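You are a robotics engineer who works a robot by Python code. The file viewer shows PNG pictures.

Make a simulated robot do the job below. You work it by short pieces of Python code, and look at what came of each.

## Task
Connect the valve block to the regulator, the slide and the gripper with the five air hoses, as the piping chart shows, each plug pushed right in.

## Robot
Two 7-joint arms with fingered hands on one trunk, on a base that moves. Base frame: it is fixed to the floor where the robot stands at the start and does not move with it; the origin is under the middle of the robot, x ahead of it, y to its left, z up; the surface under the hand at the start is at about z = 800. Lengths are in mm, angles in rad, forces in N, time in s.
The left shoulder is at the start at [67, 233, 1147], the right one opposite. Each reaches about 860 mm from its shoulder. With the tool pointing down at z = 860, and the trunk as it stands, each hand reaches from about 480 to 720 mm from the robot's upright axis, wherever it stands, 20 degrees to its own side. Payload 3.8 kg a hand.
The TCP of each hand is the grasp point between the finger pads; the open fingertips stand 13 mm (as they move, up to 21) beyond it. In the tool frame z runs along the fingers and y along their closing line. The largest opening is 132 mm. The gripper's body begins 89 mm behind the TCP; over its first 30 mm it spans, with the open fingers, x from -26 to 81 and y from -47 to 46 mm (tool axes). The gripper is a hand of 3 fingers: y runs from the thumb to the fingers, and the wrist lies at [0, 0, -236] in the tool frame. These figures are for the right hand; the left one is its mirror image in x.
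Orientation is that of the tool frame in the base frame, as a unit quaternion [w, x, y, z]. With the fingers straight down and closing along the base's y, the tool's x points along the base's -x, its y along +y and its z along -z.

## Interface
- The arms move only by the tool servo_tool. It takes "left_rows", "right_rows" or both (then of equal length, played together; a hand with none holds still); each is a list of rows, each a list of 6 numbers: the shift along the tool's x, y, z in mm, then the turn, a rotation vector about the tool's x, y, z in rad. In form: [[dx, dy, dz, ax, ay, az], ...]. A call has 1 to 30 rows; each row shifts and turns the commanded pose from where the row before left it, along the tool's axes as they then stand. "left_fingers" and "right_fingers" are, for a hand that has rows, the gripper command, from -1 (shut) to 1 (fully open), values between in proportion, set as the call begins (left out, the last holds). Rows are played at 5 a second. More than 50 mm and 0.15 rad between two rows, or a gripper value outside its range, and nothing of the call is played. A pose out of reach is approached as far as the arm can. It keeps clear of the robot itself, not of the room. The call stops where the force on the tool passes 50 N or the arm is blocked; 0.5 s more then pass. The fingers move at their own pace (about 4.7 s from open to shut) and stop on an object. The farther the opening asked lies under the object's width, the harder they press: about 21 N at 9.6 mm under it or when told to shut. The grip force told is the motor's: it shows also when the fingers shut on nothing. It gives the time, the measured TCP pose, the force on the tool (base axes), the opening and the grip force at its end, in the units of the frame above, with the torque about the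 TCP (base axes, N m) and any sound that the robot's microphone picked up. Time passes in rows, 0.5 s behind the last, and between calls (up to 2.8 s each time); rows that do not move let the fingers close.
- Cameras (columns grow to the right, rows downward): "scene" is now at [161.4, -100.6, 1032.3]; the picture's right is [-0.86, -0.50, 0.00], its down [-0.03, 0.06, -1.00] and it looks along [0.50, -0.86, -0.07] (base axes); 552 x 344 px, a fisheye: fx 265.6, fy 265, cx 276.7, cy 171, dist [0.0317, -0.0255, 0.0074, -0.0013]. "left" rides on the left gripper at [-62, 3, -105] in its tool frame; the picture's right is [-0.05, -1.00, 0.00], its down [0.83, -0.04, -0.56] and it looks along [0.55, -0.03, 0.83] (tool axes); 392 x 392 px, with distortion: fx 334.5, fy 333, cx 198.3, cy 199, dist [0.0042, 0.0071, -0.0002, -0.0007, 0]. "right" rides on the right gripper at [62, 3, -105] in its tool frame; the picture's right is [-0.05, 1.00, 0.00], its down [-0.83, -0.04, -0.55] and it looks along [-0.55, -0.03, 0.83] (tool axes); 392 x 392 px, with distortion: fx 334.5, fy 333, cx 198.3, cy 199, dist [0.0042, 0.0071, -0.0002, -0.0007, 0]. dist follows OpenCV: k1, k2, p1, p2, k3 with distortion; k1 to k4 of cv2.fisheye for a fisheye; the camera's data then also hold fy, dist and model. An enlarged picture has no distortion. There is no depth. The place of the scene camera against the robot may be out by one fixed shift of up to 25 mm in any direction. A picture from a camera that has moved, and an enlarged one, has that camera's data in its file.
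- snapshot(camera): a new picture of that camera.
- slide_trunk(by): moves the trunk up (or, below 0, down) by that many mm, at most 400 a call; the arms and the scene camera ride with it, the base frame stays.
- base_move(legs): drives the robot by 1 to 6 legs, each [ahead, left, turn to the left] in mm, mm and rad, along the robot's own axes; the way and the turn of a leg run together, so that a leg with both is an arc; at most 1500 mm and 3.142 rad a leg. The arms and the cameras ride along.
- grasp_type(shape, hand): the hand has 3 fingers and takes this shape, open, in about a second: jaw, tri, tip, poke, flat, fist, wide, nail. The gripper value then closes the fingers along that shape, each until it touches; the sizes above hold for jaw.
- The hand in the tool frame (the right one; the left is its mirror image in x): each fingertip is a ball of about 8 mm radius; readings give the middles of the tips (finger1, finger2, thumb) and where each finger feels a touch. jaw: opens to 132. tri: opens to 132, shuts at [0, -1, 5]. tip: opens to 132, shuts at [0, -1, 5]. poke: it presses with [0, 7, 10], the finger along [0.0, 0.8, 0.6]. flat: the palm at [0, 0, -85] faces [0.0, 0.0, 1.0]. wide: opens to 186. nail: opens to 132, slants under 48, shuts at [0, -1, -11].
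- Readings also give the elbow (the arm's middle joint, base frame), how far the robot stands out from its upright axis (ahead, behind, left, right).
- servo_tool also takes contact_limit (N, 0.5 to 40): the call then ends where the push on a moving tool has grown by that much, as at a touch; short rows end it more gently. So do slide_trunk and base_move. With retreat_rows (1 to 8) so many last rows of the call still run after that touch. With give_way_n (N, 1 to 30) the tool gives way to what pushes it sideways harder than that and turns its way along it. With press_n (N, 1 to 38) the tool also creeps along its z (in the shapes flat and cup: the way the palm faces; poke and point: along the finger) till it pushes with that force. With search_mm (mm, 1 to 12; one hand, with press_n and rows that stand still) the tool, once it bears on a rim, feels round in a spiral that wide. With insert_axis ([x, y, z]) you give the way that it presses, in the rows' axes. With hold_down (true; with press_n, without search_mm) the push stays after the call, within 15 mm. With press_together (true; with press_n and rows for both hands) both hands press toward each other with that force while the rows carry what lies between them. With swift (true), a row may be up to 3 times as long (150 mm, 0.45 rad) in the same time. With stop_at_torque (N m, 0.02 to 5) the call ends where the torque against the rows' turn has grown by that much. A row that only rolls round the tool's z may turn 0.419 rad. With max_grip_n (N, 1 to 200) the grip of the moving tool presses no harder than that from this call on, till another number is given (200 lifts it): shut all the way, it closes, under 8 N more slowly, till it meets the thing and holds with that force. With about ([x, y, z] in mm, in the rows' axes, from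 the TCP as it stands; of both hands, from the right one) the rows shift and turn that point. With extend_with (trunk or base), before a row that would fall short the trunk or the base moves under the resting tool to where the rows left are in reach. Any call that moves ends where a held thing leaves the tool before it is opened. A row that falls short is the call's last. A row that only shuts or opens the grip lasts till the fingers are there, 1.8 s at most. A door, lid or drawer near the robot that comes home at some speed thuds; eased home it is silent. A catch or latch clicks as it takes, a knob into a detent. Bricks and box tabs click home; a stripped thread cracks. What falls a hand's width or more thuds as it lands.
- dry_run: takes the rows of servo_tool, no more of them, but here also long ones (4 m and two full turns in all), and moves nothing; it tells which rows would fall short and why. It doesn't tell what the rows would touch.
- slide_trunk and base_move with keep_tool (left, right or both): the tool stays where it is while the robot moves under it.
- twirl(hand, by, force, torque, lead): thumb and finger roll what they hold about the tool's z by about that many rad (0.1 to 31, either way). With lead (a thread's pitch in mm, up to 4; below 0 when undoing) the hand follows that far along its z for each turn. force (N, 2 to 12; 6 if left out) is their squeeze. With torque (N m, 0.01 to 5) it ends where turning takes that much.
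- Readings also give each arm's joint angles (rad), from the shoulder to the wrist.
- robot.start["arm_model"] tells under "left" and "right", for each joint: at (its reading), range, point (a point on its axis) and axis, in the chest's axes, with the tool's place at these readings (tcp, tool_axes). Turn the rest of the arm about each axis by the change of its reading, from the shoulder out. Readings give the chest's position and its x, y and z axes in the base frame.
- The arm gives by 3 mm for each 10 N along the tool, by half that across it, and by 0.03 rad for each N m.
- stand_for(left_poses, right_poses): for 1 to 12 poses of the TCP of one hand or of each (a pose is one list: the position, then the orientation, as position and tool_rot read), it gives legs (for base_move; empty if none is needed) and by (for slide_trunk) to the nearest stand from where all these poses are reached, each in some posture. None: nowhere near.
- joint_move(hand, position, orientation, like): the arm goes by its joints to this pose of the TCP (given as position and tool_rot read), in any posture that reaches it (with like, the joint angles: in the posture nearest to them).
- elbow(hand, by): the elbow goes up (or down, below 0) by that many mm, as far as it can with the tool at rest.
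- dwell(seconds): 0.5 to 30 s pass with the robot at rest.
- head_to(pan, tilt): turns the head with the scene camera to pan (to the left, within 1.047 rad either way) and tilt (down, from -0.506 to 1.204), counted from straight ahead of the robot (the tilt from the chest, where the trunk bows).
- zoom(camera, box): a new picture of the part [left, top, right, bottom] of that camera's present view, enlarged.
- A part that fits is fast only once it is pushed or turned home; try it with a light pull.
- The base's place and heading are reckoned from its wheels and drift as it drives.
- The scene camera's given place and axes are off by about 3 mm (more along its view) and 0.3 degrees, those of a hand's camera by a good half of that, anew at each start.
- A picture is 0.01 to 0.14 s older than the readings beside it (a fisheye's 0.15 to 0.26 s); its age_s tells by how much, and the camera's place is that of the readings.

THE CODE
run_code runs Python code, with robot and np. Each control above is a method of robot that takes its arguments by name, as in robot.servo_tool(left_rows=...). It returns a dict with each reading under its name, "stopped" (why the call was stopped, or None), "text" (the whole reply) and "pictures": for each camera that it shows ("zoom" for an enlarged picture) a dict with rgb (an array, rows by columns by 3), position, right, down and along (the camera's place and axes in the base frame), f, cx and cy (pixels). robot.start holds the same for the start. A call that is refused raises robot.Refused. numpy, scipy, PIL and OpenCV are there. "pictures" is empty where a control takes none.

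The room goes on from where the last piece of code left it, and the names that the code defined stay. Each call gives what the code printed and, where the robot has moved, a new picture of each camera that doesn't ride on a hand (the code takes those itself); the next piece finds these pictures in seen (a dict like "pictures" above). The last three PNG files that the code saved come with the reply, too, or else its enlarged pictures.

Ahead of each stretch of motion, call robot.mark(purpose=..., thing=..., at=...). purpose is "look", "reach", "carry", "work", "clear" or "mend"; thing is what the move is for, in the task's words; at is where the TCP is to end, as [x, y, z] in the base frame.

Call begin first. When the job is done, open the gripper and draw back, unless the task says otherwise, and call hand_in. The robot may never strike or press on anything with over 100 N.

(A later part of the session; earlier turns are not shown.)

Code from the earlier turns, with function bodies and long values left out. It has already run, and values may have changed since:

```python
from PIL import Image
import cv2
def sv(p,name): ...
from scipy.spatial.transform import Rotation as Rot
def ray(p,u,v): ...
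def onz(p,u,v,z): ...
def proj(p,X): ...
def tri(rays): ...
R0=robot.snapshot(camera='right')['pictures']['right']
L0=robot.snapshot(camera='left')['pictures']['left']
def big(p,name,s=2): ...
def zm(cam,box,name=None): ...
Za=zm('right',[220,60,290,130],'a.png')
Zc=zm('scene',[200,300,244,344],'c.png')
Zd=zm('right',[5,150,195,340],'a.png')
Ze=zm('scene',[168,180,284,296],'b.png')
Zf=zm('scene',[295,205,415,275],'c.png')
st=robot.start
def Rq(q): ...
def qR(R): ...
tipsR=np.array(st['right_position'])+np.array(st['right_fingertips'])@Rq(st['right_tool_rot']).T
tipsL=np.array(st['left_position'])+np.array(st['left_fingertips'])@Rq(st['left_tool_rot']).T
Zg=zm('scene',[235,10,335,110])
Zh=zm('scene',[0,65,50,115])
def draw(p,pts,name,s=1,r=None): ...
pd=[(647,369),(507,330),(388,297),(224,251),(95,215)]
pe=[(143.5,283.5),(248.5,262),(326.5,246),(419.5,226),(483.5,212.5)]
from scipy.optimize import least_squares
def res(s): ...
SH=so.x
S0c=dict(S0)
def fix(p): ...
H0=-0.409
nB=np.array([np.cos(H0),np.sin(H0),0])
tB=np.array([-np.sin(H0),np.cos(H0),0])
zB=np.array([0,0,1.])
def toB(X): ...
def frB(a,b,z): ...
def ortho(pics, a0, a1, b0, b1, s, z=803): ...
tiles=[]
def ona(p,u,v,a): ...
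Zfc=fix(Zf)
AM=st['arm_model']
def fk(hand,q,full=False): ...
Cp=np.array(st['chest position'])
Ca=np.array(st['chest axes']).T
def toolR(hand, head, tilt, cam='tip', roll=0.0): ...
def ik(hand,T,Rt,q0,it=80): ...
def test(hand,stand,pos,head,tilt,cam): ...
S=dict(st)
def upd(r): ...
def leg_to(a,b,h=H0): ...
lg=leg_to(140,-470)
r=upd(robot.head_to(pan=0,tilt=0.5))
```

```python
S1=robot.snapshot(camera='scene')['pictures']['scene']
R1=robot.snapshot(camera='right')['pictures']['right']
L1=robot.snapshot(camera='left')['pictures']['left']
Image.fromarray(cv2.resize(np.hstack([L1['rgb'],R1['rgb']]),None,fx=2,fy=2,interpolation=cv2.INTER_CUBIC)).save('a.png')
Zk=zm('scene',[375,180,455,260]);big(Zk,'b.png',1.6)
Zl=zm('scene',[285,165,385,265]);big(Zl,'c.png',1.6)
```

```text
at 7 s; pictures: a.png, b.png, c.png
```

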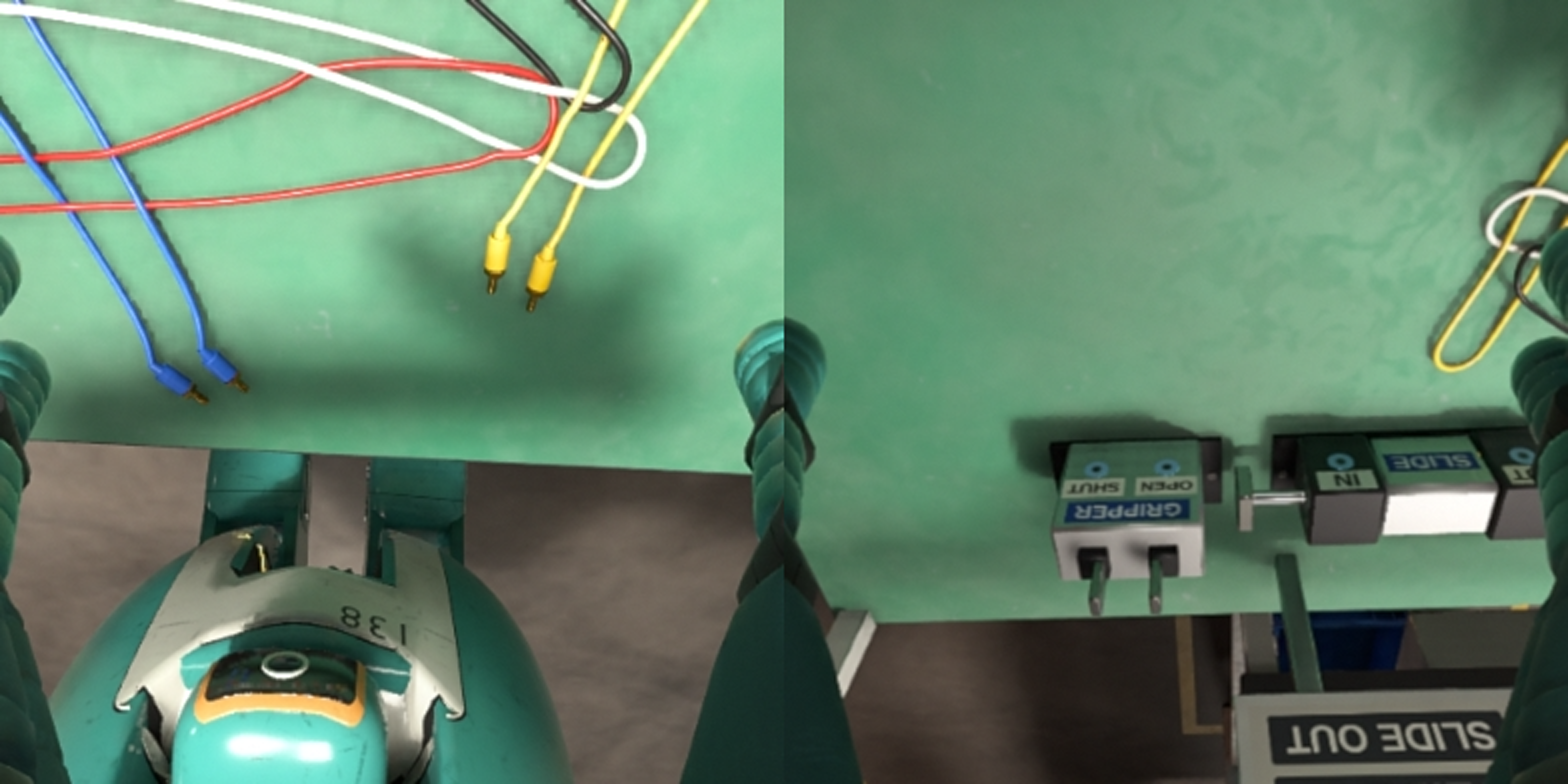

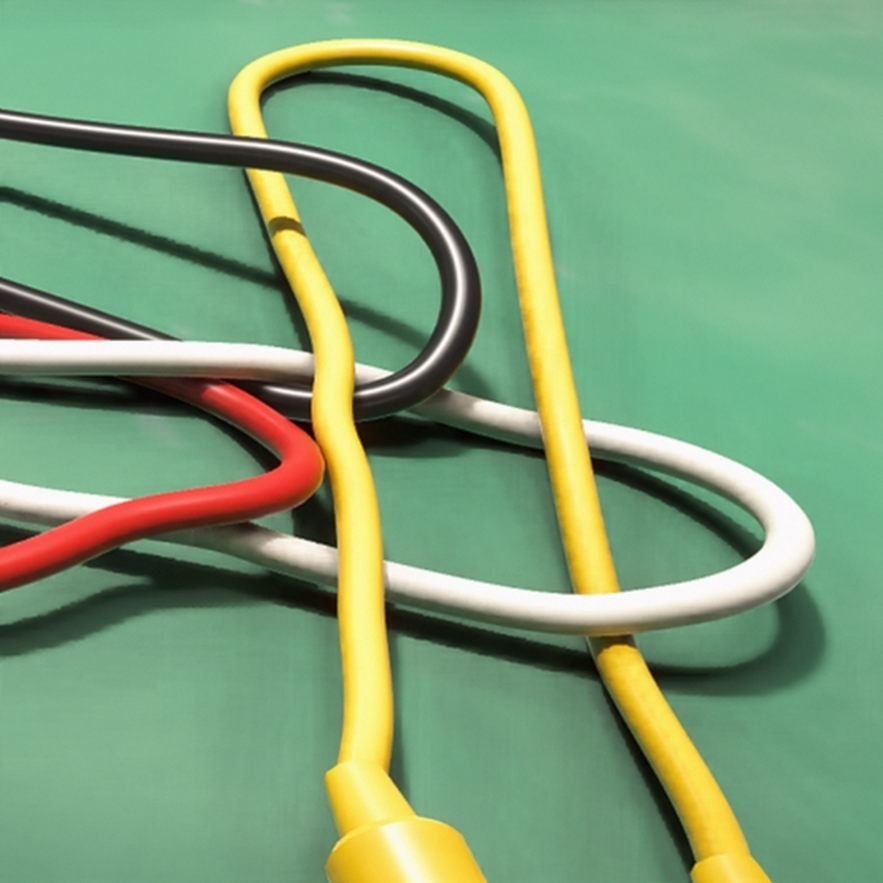

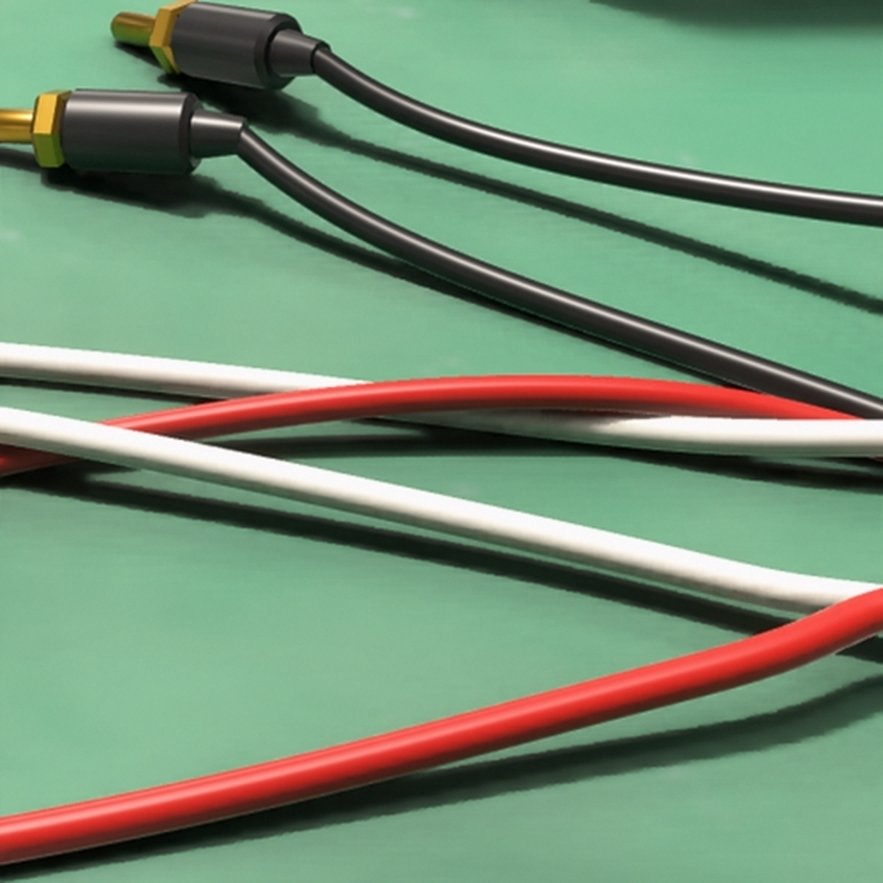

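```python
def Rz(a): return np.array([[np.cos(a),-np.sin(a),0],[np.sin(a),np.cos(a),0],[0,0,1]])
def zat(cam,X,half,ref=None):
    # enlarged picture round the point X; half = half width in pixels of the plain picture
    p=ref if ref is not None else robot.snapshot(camera=cam)['pictures'][cam]
    u,v=proj(fixc(cam,p),X)[0];h,w=p['rgb'].shape[:2]
    u=np.clip(u,half,w-half);v=np.clip(v,half,h-half)
    return fixc(cam,zm(cam,[u-half,v-half,u+half,v+half]))
SHr=SH.copy()
def fixc(cam,p):
    q=dict(p);q['raw']={k:np.array(p[k]) for k in('position','right','down','along')};q['cam']=cam
    if cam=='scene': q['position']=np.array(p['position'])+Rz(S['robot x, y, heading'][2])@SHr
    return q
def ring(p,X,dbg=False):
    # centre of the blue port ring nearest to X
    im=p['rgb'].astype(int);uv=proj(p,X)[0]
    hsv=cv2.cvtColor(cv2.GaussianBlur(p['rgb'],(3,3),0),cv2.COLOR_RGB2HSV)
    m=((hsv[...,0]>92)&(hsv[...,0]<108)&(hsv[...,1]>85)&(hsv[...,2]>70)).astype(np.uint8)
    m=cv2.morphologyEx(m,cv2.MORPH_OPEN,np.ones((2,2),np.uint8),anchor=(0,0)) if False else m
    cs,hi=cv2.findContours(m,cv2.RETR_CCOMP,cv2.CHAIN_APPROX_NONE);best=None
    sc=p['f']/((np.array(X)-p['position'])@p['along'])
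    for c,h in zip(cs,hi[0]):
        if h[3]>=0 and len(c)>10 and cv2.contourArea(c)>6*sc*sc:
            e=cv2.fitEllipse(c);d=np.hypot(*(np.array(e[0])-uv))
            if best is None or d<best[0]: best=(d,e)
    if best is None: return None
    if dbg: print(best,sc)
    return np.array(best[1][0])
PB=dict(AIR=-57,P=-188,A=-243.5,B=-289,C=-349,D=-394.6,OUT=-605,IN=-746,OPEN=-884,SHUT=-939)
zs={};ims=[]
for n,b in PB.items():
    X=frB(731,b,845);p=zat('scene',X,22,S1);uv=ring(p,X,True);zs[n]=(p,uv)
    im=p['rgb'].copy()
    if uv is not None:
        cv2.drawMarker(im,tuple(int(round(c)) for c in uv),(255,0,255),0,15,1);print(n,toB(ona(p,*uv,731)),toB(onz(p,*uv,845)))
    ims.append(cv2.resize(im,(300,300)))
Image.fromarray(np.vstack([np.hstack(ims[:5]),np.hstack(ims[5:])])).save('a.png')
zr={}
for n in('IN','OPEN','SHUT'):
    X=frB(731,PB[n],845);p=zat('right',X,30,R1);uv=ring(p,X,True);zr[n]=(p,uv)
    if uv is not None: print(n,toB(ona(p,*uv,731)),toB(onz(p,*uv,845)))
Y1=zat('left',frB(482,-607,807),33,L1);Y2=zat('scene',frB(482,-607,807),36,S1)
big(Y1,'b.png',2);big(Y2,'c.png',1.5)
```

```text
(np.float64(29.97083306544412), ((340.2464294433594, 285.6118469238281), (28.235260009765625, 44.564125061035156), 124.93917846679688)) 3.967180112190817
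AIR [731.    -65.268 846.721] [735.417 -60.529 845.   ]
(np.float64(28.406103258541116), ((326.93328857421875, 280.4706115722656), (39.35194778442383, 53.867218017578125), 125.67375183105469)) 5.19179556308607
P [ 731.    -193.813  847.086] [ 736.369 -189.92   845.   ]
(np.float64(24.047455237444687), ((309.6584167480469, 276.5426940917969), (40.21308517456055, 52.02682113647461), 126.3148422241211)) 5.19881420729766
A [ 731.    -248.226  847.2  ] [ 736.665 -244.953  845.   ]
(np.float64(20.37069711450677), ((300.49169921875, 268.05999755859375), (40.57526779174805, 50.097145080566406), 124.12479400634766)) 5.20458240247782
B [ 731.    -292.747  847.303] [ 736.936 -290.033  845.   ]
(np.float64(19.013225628669357), ((294.4442138671875, 267.1325988769531), (42.937896728515625, 49.36015319824219), 121.12297058105469)) 5.212208410830992
C [ 731.    -352.173  847.438] [ 737.29  -350.309  845.   ]
(np.float64(15.960204620518862), ((288.7240905761719, 270.5297546386719), (43.8098030090332, 47.98050308227539), 119.23531341552734)) 5.218019140184349
D [ 731.    -396.72   847.546] [ 737.573 -395.566  845.   ]
(np.float64(15.356689918008783), ((270.30401611328125, 267.19805908203125), (41.44874954223633, 51.56953811645508), 56.84463119506836)) 5.244998718300836
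OUT [ 731.    -604.889  848.091] [ 739.012 -607.998  845.   ]
(np.float64(17.49146644549497), ((253.1175537109375, 273.3760070800781), (38.167579650878906, 53.420654296875), 57.21442794799805)) 5.263235814638358
IN [ 731.    -743.769  848.344] [ 739.681 -750.401  845.   ]
(np.float64(20.91277006187477), ((230.75531005859375, 275.0053405761719), (26.158531188964844, 42.71413040161133), 57.044151306152344)) 3.7388039935879616
OPEN [ 731.    -877.791  848.651] [ 740.501 -888.497  845.   ]
(np.float64(18.83354890923076), ((221.47142028808594, 279.3239440917969), (21.96150779724121, 37.984962463378906), 57.238094329833984)) 3.214853182904497
SHUT [ 731.    -932.269  848.905] [ 741.178 -945.238  845.   ]
(np.float64(3.83899111814395), ((197.20388793945312, 199.629638671875), (24.497859954833984, 38.63827133178711), 98.13607788085938)) 4.1755836177465655
IN [ 731.    -745.62   846.077] [ 731.891 -745.323  845.   ]
(np.float64(14.020247200209168), ((211.42518615722656, 199.00331115722656), (25.828723907470703, 38.72169876098633), 85.96279907226562)) 4.157884720921403
OPEN [ 731.    -880.721  846.354] [ 732.121 -880.801  845.   ]
(np.float64(12.997048634073067), ((210.0787353515625, 199.48976135253906), (25.083589553833008, 38.603248596191406), 81.28521728515625)) 4.142890582845621
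SHUT [ 731.    -935.829  846.264] [ 732.046 -936.076  845.   ]
at 7 s; pictures: a.png, b.png, c.png
```

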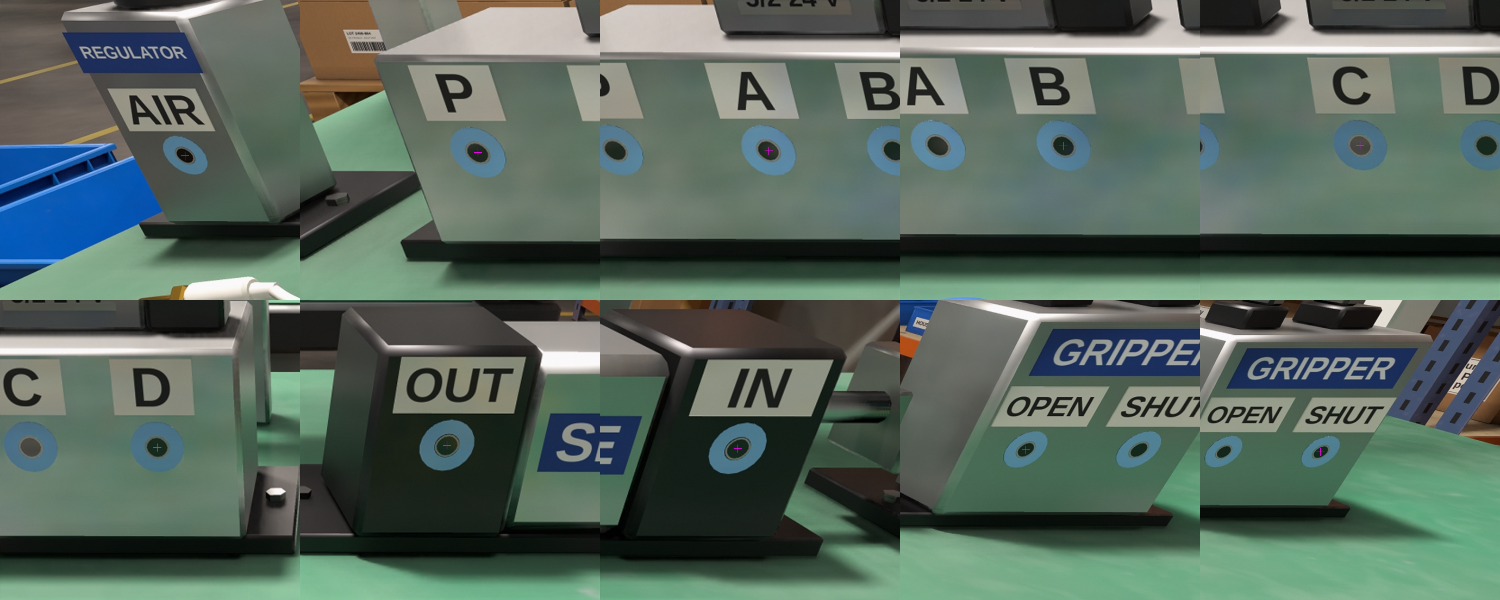

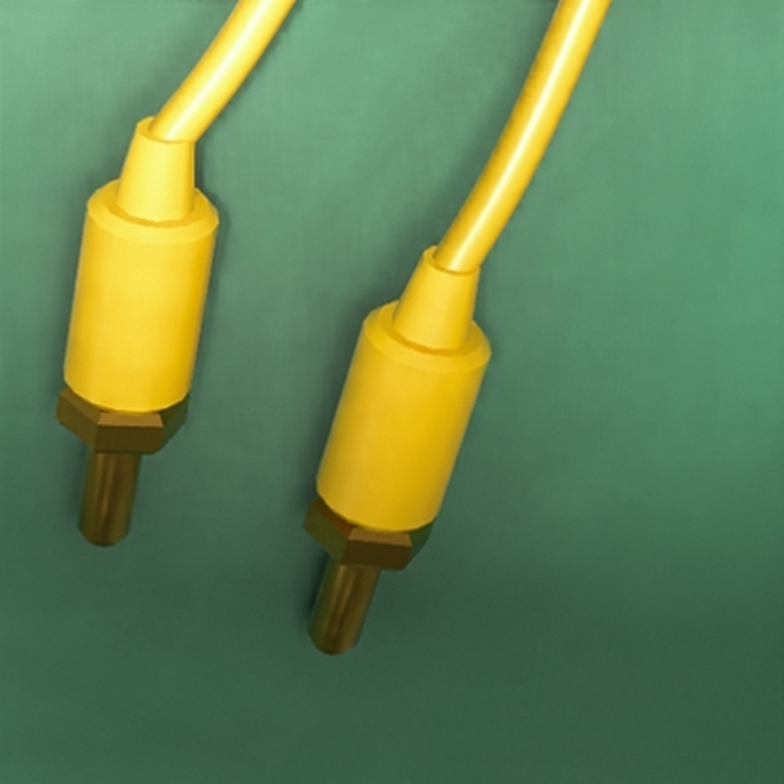

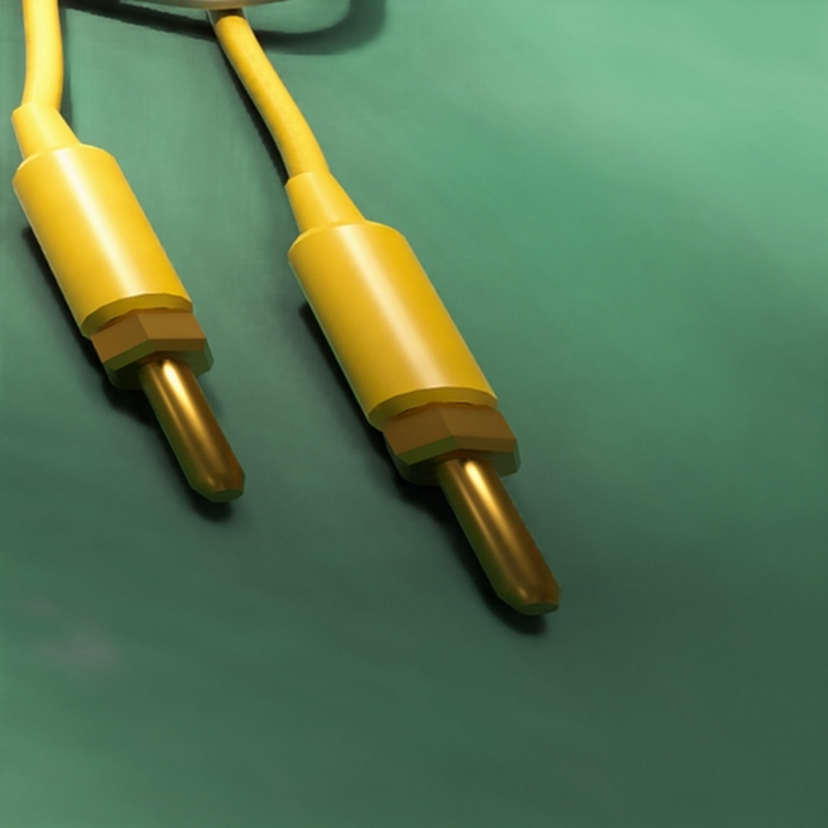

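```python
OBS=[];STAND=1
def addobs(p,uv,lm,cam=None,stand=None,hd=None,sig=0.3):
    raw=p.get('raw') or {k:np.array(p[k]) for k in('position','right','down','along')}
    o,d=ray(p,*uv);dc=np.array([d@p['right'],d@p['down'],d@p['along']])
    OBS.append(dict(cam=cam or p['cam'],stand=STAND if stand is None else stand,hd=S['robot x, y, heading'][2] if hd is None else hd,o=raw['position'],M=np.stack([raw['right'],raw['down'],raw['along']],1),dc=dc,lm=lm,sig=sig))
h0=st['robot x, y, heading'][2]
for p,uv,X in [(Zg,(218,294),tipsR[0]),(Zg,(129,311),tipsR[1]),(Zg,(419,446),tipsR[2]),(Zh,(322,332),tipsL[2])]: addobs(p,uv,X,'scene',0,h0,1.2)
for n,a,c in zip('PABCD',pd,pe): addobs(Zd,(a[0]/2-.25,a[1]/2-.25),n,'right',0,h0,.5);addobs(Ze,c,n,'scene',0,h0,.5)
for i,(a,c) in enumerate([((655,187),(250,484)),((474,464),(192,314))]): addobs(Za,(a[0]/2-.25,a[1]/2-.25),f'tip_r{i}','right',0,h0,.5);addobs(Zc,c,f'tip_r{i}','scene',0,h0,.5)
for n,uv in dict(OUT=(124,163),IN=(239.5,138.5),OPEN=(333,118.5),SHUT=(366,112)).items(): addobs(Zf,uv,n,'scene',0,h0,.8)
for n,(p,uv) in list(zs.items())+list(zr.items()): addobs(p,uv,n)
for i,(a,c) in enumerate([((103,533),(224,494)),((333,641),(539,608))]): addobs(Y1,(a[0]/2-.25,a[1]/2-.25),f'tip_y{i}',sig=.5);addobs(Y2,(c[0]/1.5,c[1]/1.5),f'tip_y{i}',sig=.5)
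CAL={}
def BA(verbose=True):
    global CAL,PORT,HP,LM
    names=list(PB);free=sorted({o['lm'] for o in OBS if isinstance(o['lm'],str) and o['lm'] not in PB})
    stands=sorted({o['stand'] for o in OBS}-{STAND})
    def unpack(x):
        c=dict(sh=x[:3],scene=x[3:9],left=x[9:15],right=x[15:21]);a,z,h=x[21:24]
        n=np.array([np.cos(h),np.sin(h),0]);t=np.array([-np.sin(h),np.cos(h),0])
        L={k:a*n+x[24+i]*t+z*zB for i,k in enumerate(names)};j=34
        for k in free: L[k]=x[j:j+3];j+=3
        D={STAND:np.zeros(3)}
        for s in stands: D[s]=x[j:j+3];j+=3
        return c,L,D
    def f(x):
        c,L,D=unpack(x);r=[];RC={k:cv2.Rodrigues(c[k][3:]/1000)[0] for k in('scene','left','right')}
        for o in OBS:
            P=o['o']+o['M']@c[o['cam']][:3]+(Rz(o['hd'])@c['sh'] if o['cam']=='scene' else 0);d=o['M']@RC[o['cam']]@o['dc']
            if isinstance(o['lm'],str):
                dd=D[o['stand']];c0=frB(500,-450,0);X=Rz(dd[2]/1000)@(L[o['lm']]-c0)+c0+[dd[0],dd[1],0]
            else: X=o['lm']
            r+=list(np.cross(X-P,d)/o['sig'])
        r+=list(c['sh']/14)+list(c['scene']/[3,3,4,5,5,5])+list(c['left']/[1.7,1.7,2.3,3,3,3])+list(c['right']/[1.7,1.7,2.3,3,3,3])
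        for s in stands: r+=list(D[s]/[10,10,15])
        for k in free:
            if k.startswith('tip_'): r.append((L[k][2]-807)/1.0)
        return np.array(r)
    x0=np.r_[SH,np.zeros(18),731,845,H0,list(PB.values())]
    for k in free:
        o=[o for o in OBS if isinstance(o['lm'],str) and o['lm']==k][0];d=o['M']@o['dc'];x0=np.r_[x0,o['o']+d*(807-o['o'][2])/d[2]]
    x0=np.r_[x0,np.zeros(3*len(stands))]
    so=least_squares(f,x0,loss='soft_l1',x_scale='jac');c,L,D=unpack(so.x);CAL=c;LM=L;PORT={k:L[k] for k in PB};HP=so.x[23]
    if verbose:
        print(c,D,'a,z,h',so.x[21:24],'b',so.x[24:34]);print('res mm',np.array([np.linalg.norm(so.fun[3*i:3*i+3])*o['sig'] for i,o in enumerate(OBS)]).round(1))
        print({k:toB(L[k]) for k in free})
def fixc(cam,p):
    q=dict(p);raw=p.get('raw') or {k:np.array(p[k],float) for k in('position','right','down','along')};q['raw']=raw;q['cam']=cam
    q['hd']=p.get('hd',S['robot x, y, heading'][2])
    M=np.stack([raw['right'],raw['down'],raw['along']],1)
    q['position']=raw['position']+M@CAL[cam][:3]+(Rz(q['hd'])@CAL['sh'] if cam=='scene' else 0)
    M2=M@cv2.Rodrigues(CAL[cam][3:]/1000)[0];q['right'],q['down'],q['along']=M2.T
    return q
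BA()
```

```text
{'sh': array([1.305, 6.209, 7.573]), 'scene': array([-2.98 ,  0.376,  0.167,  4.245, -0.171,  3.141]), 'left': array([-0.028,  1.315,  0.27 , -1.648, -0.078,  0.27 ]), 'right': array([-0.268,  0.696, -0.226, -1.462, -0.404,  2.531])} {1: array([0., 0., 0.]), 0: array([-2.992,  1.447, -1.014])} a,z,h [735.755 845.716  -0.412] b [ -55.499 -186.125 -241.448 -286.752 -346.986 -392.277 -603.282 -743.88  -879.535 -934.77 ]
res mm [0.6 0.9 0.8 0.9 0.1 0.2 0.1 0.1 0.1 0.3 0.1 0.  0.1 0.3 0.  0.1 0.1 0.1 0.3 0.4 0.5 0.1 0.  0.1 0.  0.1 0.  0.  0.1 0.1 0.  0.1 0.1 0.1 0.1 0.  0.
 0.1 0.1]
{'tip_r0': array([ 453.108, -122.333,  807.114]), 'tip_r1': array([ 489.105, -127.56 ,  807.181]), 'tip_y0': array([ 461.845, -578.82 ,  806.968]), 'tip_y1': array([ 450.324, -606.096,  806.704])}
at 7 s; pictures: none, as the robot has not moved
```

```python
PARTS=[[(0,1.8),(2,3),(15,3)],[(15,6.2),(15.6,6.8),(19.3,6.8)],[(19.5,6),(21,6.9),(40.5,6.9),(42,6)],[(42,4.2),(49.7,3)]]
ANG=np.linspace(0,2*np.pi,20,endpoint=False)
def dirv(h,pit=0.): return np.array([np.cos(h)*np.cos(pit),np.sin(h)*np.cos(pit),np.sin(pit)])
def pp(p,X):
    if p.get('dist') is not None: return proj(p,X)
    X=X-p['position'];z=X@p['along'];return np.stack([p['cx']+p['f']*(X@p['right'])/z,p['cy']+p['f']*(X@p['down'])/z],-1)
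def hulls(p,tip,d):
    e1=np.cross(d,zB);e1/=np.linalg.norm(e1);e2=np.cross(d,e1);C=np.outer(np.cos(ANG),e1)+np.outer(np.sin(ANG),e2)
    return [cv2.convexHull(pp(p,np.vstack([tip-s*d+r*C for s,r in part])).astype(np.float32))[:,0] for part in PARTS]
def overlay(p,plugs,size=700,pts=()):
    s=size/p['rgb'].shape[0];im=cv2.resize(p['rgb'],None,fx=s,fy=s,interpolation=cv2.INTER_CUBIC).copy()
    for tip,d in plugs:
        for h in hulls(p,tip,d): cv2.polylines(im,[(((h+.5)*s-.5)*16).astype(np.int32)],True,(255,0,255),1,cv2.LINE_AA,4)
    for X in pts:
        uv=(proj(p,X)[0]+.5)*s-.5
        if abs(uv).max()<5000: cv2.drawMarker(im,(int(round(uv[0])),int(round(uv[1]))),(255,255,0),0,11,1)
    return im
def masks(p,col):
    hsv=cv2.cvtColor(cv2.GaussianBlur(p['rgb'],(3,3),0),cv2.COLOR_RGB2HSV).astype(int);H,Sa,V=hsv[...,0],hsv[...,1],hsv[...,2]
    brass=(H>10)&(H<52)&(Sa>95)
    body={'yellow':brass,'red':((H<10)|(H>165))&(Sa>40),'blue':(H>102)&(H<125)&(Sa>50),'white':(Sa<38)&(V>90),'black':((Sa<45)|(H>95)|(H<50))&(V<170)}[col]
    return brass,body
from scipy.optimize import minimize
def cover(shape,hs):
    m=np.zeros(shape,np.uint8)
    for h in hs: cv2.fillConvexPoly(m,(h*16).astype(np.int32),255,cv2.LINE_AA,4)
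    return m
def fitplug(pics,col,tip,h,pit=0.,table=True,prior=None):
    W=[]
    for p in pics:
        br,bo=masks(p,col);sc=p['f']/((tip-p['position'])@p['along'])
        al=(br|bo).astype(np.float32)
        W.append([cv2.GaussianBlur((0.7*al+0.3*m)*2-1,(0,0),max(1,0.25*sc)).astype(np.float32)/sc**2/255 for m in(br,bo)])
    c0=tip-25*dirv(h,pit)
    def un(x):
        if table: d=dirv(h+x[2]/20,0);return c0+[x[0],x[1],0]+25*d,d
        d=dirv(h+x[2]/20,pit+x[4]/20);return c0+[x[0],x[1],x[3]]+25*d,d
    def cost(x):
        t,d=un(x);s=0
        for p,w in zip(pics,W):
            hs=hulls(p,t,d);a=cover(w[0].shape,hs[:2]);b=cover(w[0].shape,hs[2:])
            if (p['position']-t)@d>0: b=cv2.subtract(b,a)
            else: a=cv2.subtract(a,b)
            s-=(a*w[0]).sum()+(b*w[1]).sum()
        return s+(prior(t,d) if prior else 0)
    n=3 if table else 5;x=np.zeros(n)
    for step in(3,1.5,0.6):
        x=minimize(cost,x,method='Nelder-Mead',options=dict(initial_simplex=np.vstack([x,x+step*np.eye(n)]),xatol=.02,fatol=.02,maxfev=500)).x
    t,d=un(x);print('plug tip',toB(t),'head',round(np.degrees(np.arctan2(d@tB,d@nB)),1),'pitch',round(np.degrees(np.arcsin(d[2])),1),'score',round(cost(x)/len(pics)))
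    return t,d
def show(ims,name='a.png'): Image.fromarray(np.hstack(ims)).save(name)
Y1=fixc('left',Y1);Y2=fixc('scene',Y2)
y1=fitplug([Y1,Y2],'yellow',LM['tip_y0'],H0+np.radians(163));y2=fitplug([Y1,Y2],'yellow',LM['tip_y1'],H0+np.radians(158))
show([overlay(Y1,[y1,y2]),overlay(Y2,[y1,y2])])
def pose(hand): return np.array(S[hand+'_position'],float),Rq(S[hand+'_tool_rot'])
def rows_from(P0,R0,poses):
    rows=[]
    for P,R in poses:
        rows.append([float(v) for v in np.r_[R0.T@(P-P0),Rot.from_matrix(R0.T@R).as_rotvec()]]);P0,R0=P,R
    return rows
from scipy.interpolate import PchipInterpolator
def hts(hand,R):
    # heading (bench, deg) and tilt (deg) of a tool orientation
    c=R[:,0] if hand=='right' else -R[:,0];y=np.cross(R[:,2],c);f=np.cross(zB,y);f/=np.linalg.norm(f)
    return np.degrees(np.arctan2(f@tB,f@nB)),np.degrees(np.arctan2(R[:,2]@f,-R[2,2]))
def TR(hand,hd,tilt,roll=0): return toolR(hand,H0+np.radians(hd),np.radians(tilt),'tip',np.radians(roll))
def path(hand,wps,h_near,v=40,w=0.135):
    # wps: (a,b,z,heading,tilt) in bench axes; smooth, eased, from the present pose
    P0,R0=pose(hand);h,t=hts(hand,R0);h+=360*round((h_near-h)/360)
    K=np.vstack([np.r_[toB(P0),h,t],np.array(wps,float)])
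    def ln(K):
        D=np.diff(K,axis=0);return np.maximum(np.linalg.norm(D[:,:3],axis=1)/v,np.radians(np.linalg.norm(D[:,3:5],axis=1))/w)+1e-6
    u=np.r_[0,np.cumsum(ln(K))];sp=PchipInterpolator(u,K);uu=np.linspace(0,u[-1],600);L=np.r_[0,np.cumsum(ln(sp(uu)))]
    n=max(1,int(np.ceil(L[-1]+1)));stp=np.ones(n)
    if n>2: stp[0]=stp[-1]=0.5
    Ls=np.cumsum(stp)/stp.sum()*L[-1];Q=sp(np.interp(Ls,L,uu))
    E=Rot.from_matrix(R0@TR(hand,h,t).T).as_rotvec()
    return rows_from(P0,R0,[(frB(*q[:3]),Rot.from_rotvec(E*(1-l/L[-1])).as_matrix()@TR(hand,q[3],q[4])) for q,l in zip(Q,Ls)])
def rep(hand,r=None):
    P,R=pose(hand)
    print(hand,'t',S['clock'],'pos',toB(P).round(1),'h,t',np.round(hts(hand,R),1),'F',toB(S[hand+'_wrist_force']).round(1),'w',S[hand+'_gripper_width'],'gf',S[hand+'_gripper_force'],'q',S[hand+'_joint angles'],'tips',S[hand+'_fingertips'])
    if r:
        for l in r['text'].split('\n'):
            if l.split(':')[0] not in st: print('   ',l)
def play(hand,rows,g=None,**kw):
    n=int(np.ceil(len(rows)/30));r=None
    for ch in np.array_split(np.array(rows),n):
        a={hand+'_rows':ch.tolist()}
        if g is not None: a[hand+'_fingers']=float(g)
        r=upd(robot.servo_tool(**a,**kw))
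        if r['stopped']: break
    rep(hand,r);return r
def dry(hand,rows):
    if len(rows)>30:
        P,R=np.zeros(3),np.eye(3);ps=[]
        for x in rows: P=P+R@x[:3];R=R@Rot.from_rotvec(x[3:]).as_matrix();ps.append((P,R))
        rows=rows_from(np.zeros(3),np.eye(3),[ps[i] for i in np.linspace(0,len(ps)-1,30).round().astype(int)])
    print(len(rows),robot.dry_run(**{hand+'_rows':rows})['text'])
def gv(wd): return wd/66-1
g=toB(y1[0]-32*y1[1]);print(g)
dry('left',path('left',[(*g[:2],880,163,20),(*g[:2],813,163,20),(520,-540,880,110,20),(670,-394,852,0,20),(718,-394,852,0,20)],0))
g=toB(y2[0]-32*y2[1]);print(g)
dry('right',path('right',[(*g[:2],880,158,20),(*g[:2],813,158,20),(520,-660,880,250,20),(670,-605,852,360,20),(718,-605,852,360,20)],180))
```

```text
plug tip [ 461.408 -578.642  806.968] head 178.1 pitch 0.0 score -389
plug tip [ 450.57  -605.835  806.704] head 171.9 pitch 0.0 score -433
[ 493.39  -579.727  806.968]
30 every row is in reach
left fingertips at the last pose, as now bent (base frame): [[543.0, -585.0, 852.0], [523.0, -576.0, 844.0], [473.0, -717.0, 849.0]]
[ 482.25  -610.348  806.704]
30 right hand would fall short: row 12, 13, 14, 15, 16, 17, 18, 19, 20, 21, 22, 23, 24, 25, 26, 27, 28, 29, 30 (row 12: the arm would meet the other arm; short by 4.0 mm and 0.052 rad; another posture of the arm reaches the last pose; with extend_with the robot looks for a place from which the rows are in reach)
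right fingertips at the last pose, as now bent (base frame): [[400.0, -913.0, 852.0], [380.0, -904.0, 843.0], [449.0, -772.0, 848.0]]
at 7 s; pictures: scene, a.png
```

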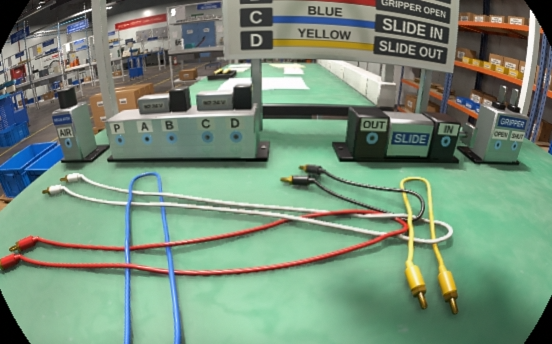

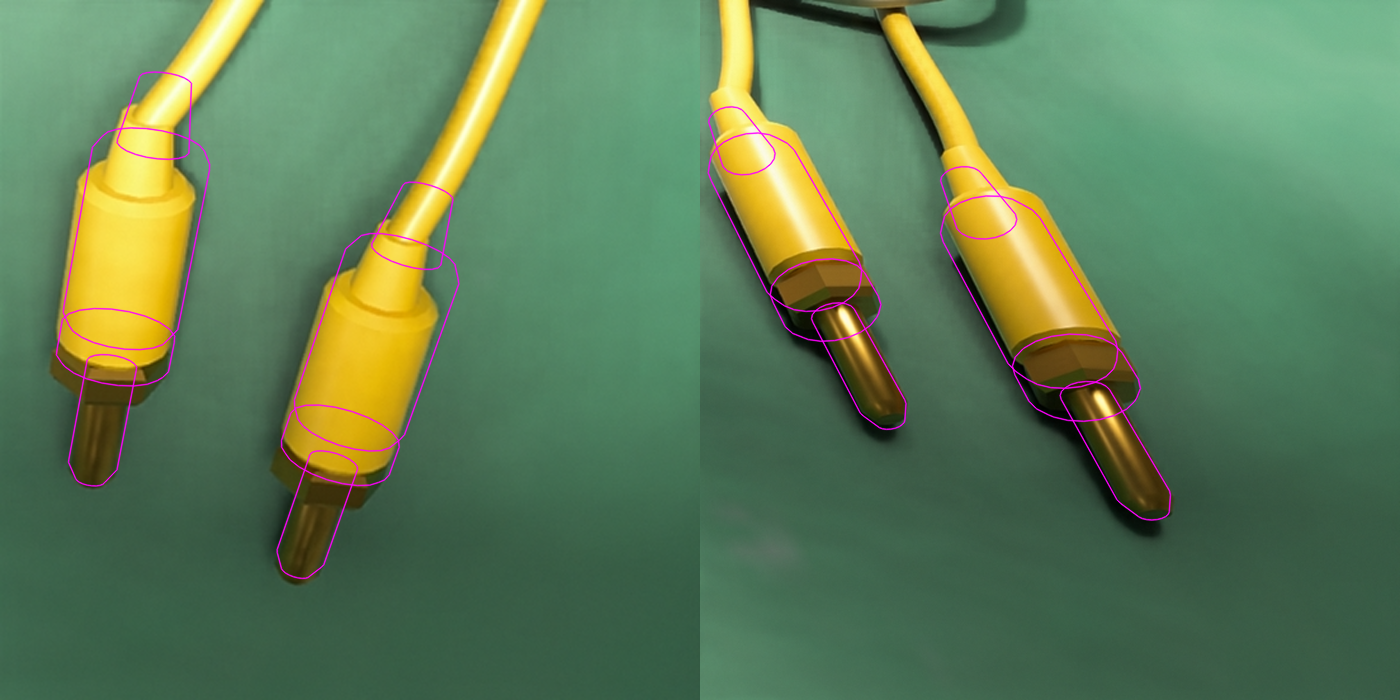

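```python
y1=fitplug([Y1,Y2],'yellow',LM['tip_y0'],H0+np.radians(178),-.15,False);y2=fitplug([Y1,Y2],'yellow',LM['tip_y1'],H0+np.radians(172),-.15,False)
show([overlay(Y1,[y1,y2]),overlay(Y2,[y1,y2])])
pa=dict(Za);pa['hd']=h0;pc=dict(Zc);pc['hd']=h0;pa=fixc('right',pa);pc=fixc('scene',pc)
rr=[fitplug([pa,pc],'red',LM[f'tip_r{i}'],H0+np.radians(131),0,False) for i in(0,1)]
show([overlay(pa,rr),overlay(pc,rr)],'b.png')
```

```text
plug tip [ 461.169 -578.742  806.648] head -178.7 pitch -9.4 score -441
plug tip [ 449.816 -605.787  806.404] head 176.3 pitch -9.9 score -488
plug tip [ 449.671 -122.071  806.987] head 130.9 pitch -0.4 score -425
plug tip [ 485.446 -127.233  807.057] head 130.3 pitch 0.0 score -424
at 7 s; pictures: a.png, b.png
```

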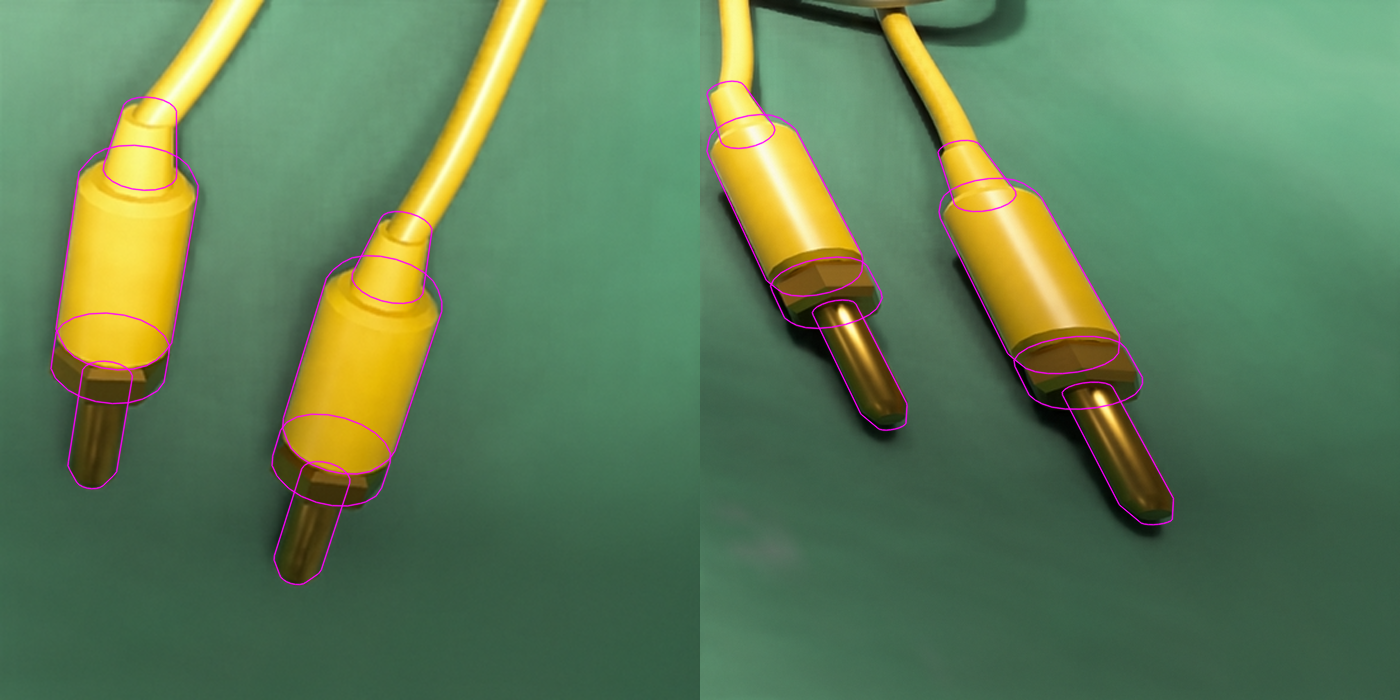

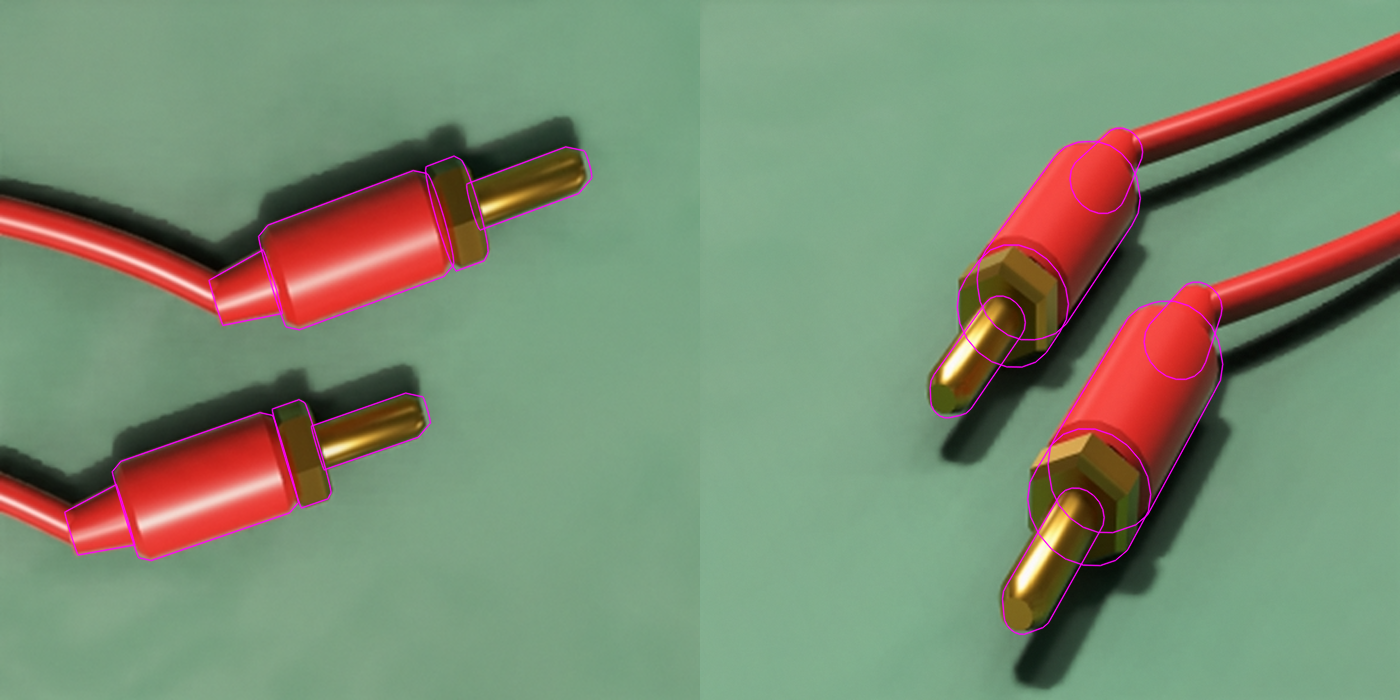

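```python
PARTS=[[(0,1.7),(2,2.9),(14.6,2.9)],[(14.6,6.2),(15.3,6.8),(18.9,6.8)],[(19,6),(20.5,6.8),(39.8,6.8),(41.3,5.8)],[(41.3,4.2),(49.2,2.9)]]
g1=toB(y1[0]-32*y1[1]);print(g1)
pre=(g1[0]+12,g1[1],g1[2]+45)
robot.mark(purpose='reach',thing='yellow hose plug',at=list(frB(*pre)))
r=upd(robot.grasp_type(shape='tip',hand='left'));rep('left',r)
rows=path('left',[(*pre,181,20)],0);dry('left',rows)
r=play('left',rows,gv(22))
def snap(cam): return fixc(cam,robot.snapshot(camera=cam)['pictures'][cam])
def tips(hand):
    P,R=pose(hand);return P+np.array(S[hand+'_fingertips'])@R.T
pl=snap('left');ps=zat('scene',frB(*pre)+[0,0,20],110)
show([overlay(pl,[y1,y2],pts=tips('left')),overlay(ps,[y1,y2],pts=tips('left'))])
```

```text
[ 492.731 -578.03   811.875]
left t 7.8 pos [ 580.4 -509.7 1099. ] h,t [0.7 0. ] F [-0.4  0.2  0.8] w 131.7 gf 0.1 q [2.248, 0.606, -1.222, 1.475, -1.203, 1.756, -0.152] tips [[-11.7, 73.9, 5.1], [12.1, 73.8, 6.2], [0.2, -75.1, 3.9]]
25 every row is in reach
left fingertips at the last pose, as now bent (base frame): [[192.0, -794.0, 857.0], [213.0, -803.0, 849.0], [260.0, -661.0, 854.0]]
left t 13.3 pos [ 503.4 -577.7  858.1] h,t [-179.2   20. ] F [-0.2 -0.5  0.5] w 23.1 gf 0.1 q [2.121, 0.316, -1.735, 1.41, -0.932, 1.234, 2.896] tips [[-11.9, 19.0, 4.3], [12.1, 18.4, 5.1], [-0.1, -19.9, 4.6]]
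    left joints allow a turn about the tool's z of: [5.934, -0.873]
at 13 s; pictures: scene, a.png
```

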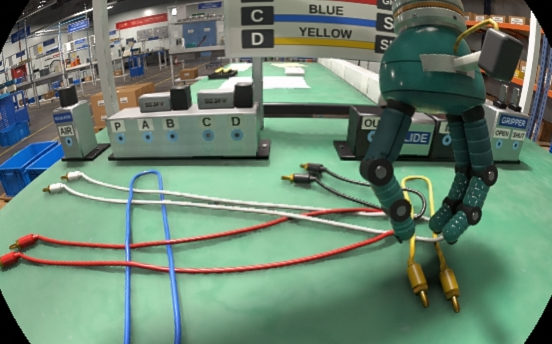

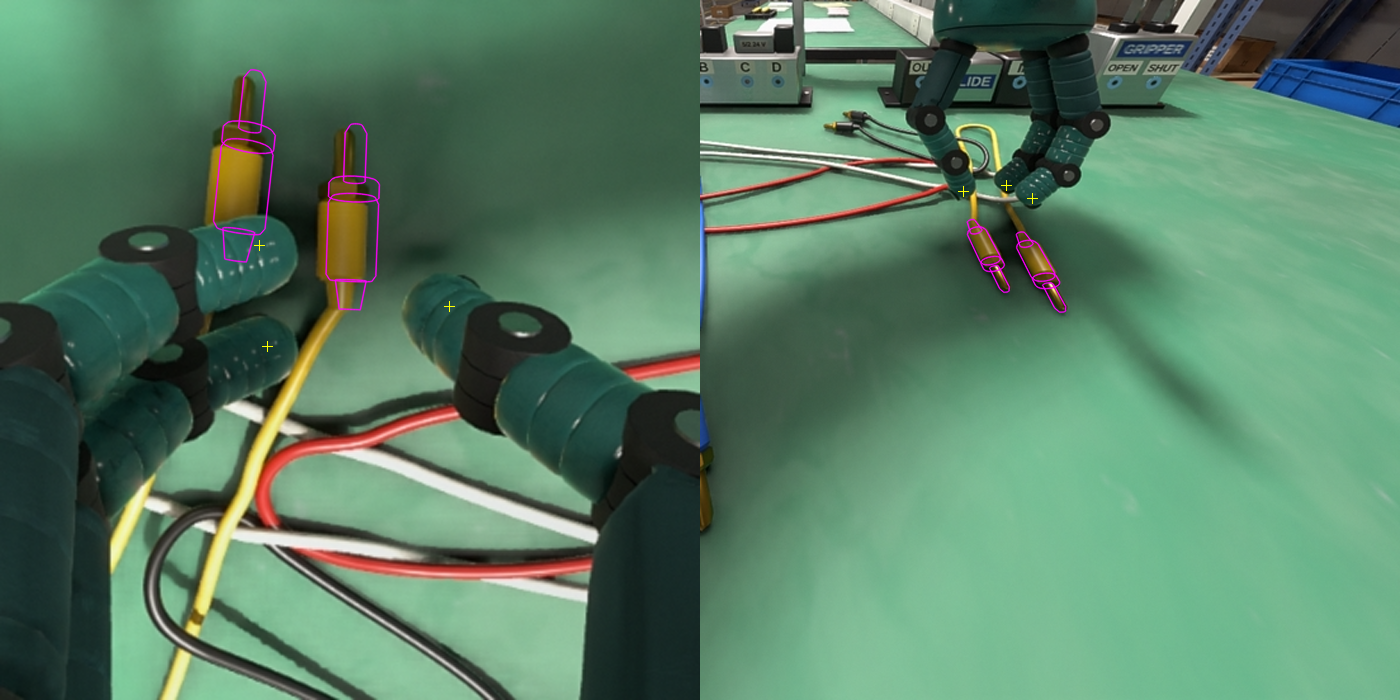

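```python
Y3=zat('left',(y1[0]+y2[0])/2-20*y1[1],75,pl)
y1c=fitplug([Y3],'yellow',y1[0],H0+np.radians(181),-.16,False)
T1=zat('left',tips('left').mean(0),85,pl);T2=zat('scene',tips('left').mean(0)+[0,0,8],55)
def circ(p,pts,size=700,r=8):
    s=size/p['rgb'].shape[0];im=cv2.resize(p['rgb'],None,fx=s,fy=s,interpolation=cv2.INTER_CUBIC).copy()
    for X in pts:
        v=X-p['position'];v/=np.linalg.norm(v);e1=np.cross(v,p['right']);e1/=np.linalg.norm(e1);e2=np.cross(v,e1)
        h=pp(p,X+r*(np.outer(np.cos(ANG),e1)+np.outer(np.sin(ANG),e2)));cv2.polylines(im,[(((h+.5)*s-.5)*16).astype(np.int32)],True,(255,0,255),1,cv2.LINE_AA,4)
    return im
show([circ(T1,tips('left')),circ(T2,tips('left'))]);show([overlay(Y3,[y1c],784)],'b.png')
```

```text
plug tip [ 462.317 -581.481  803.046] head -178.6 pitch -10.7 score -469
at 13 s; pictures: a.png, b.png
```

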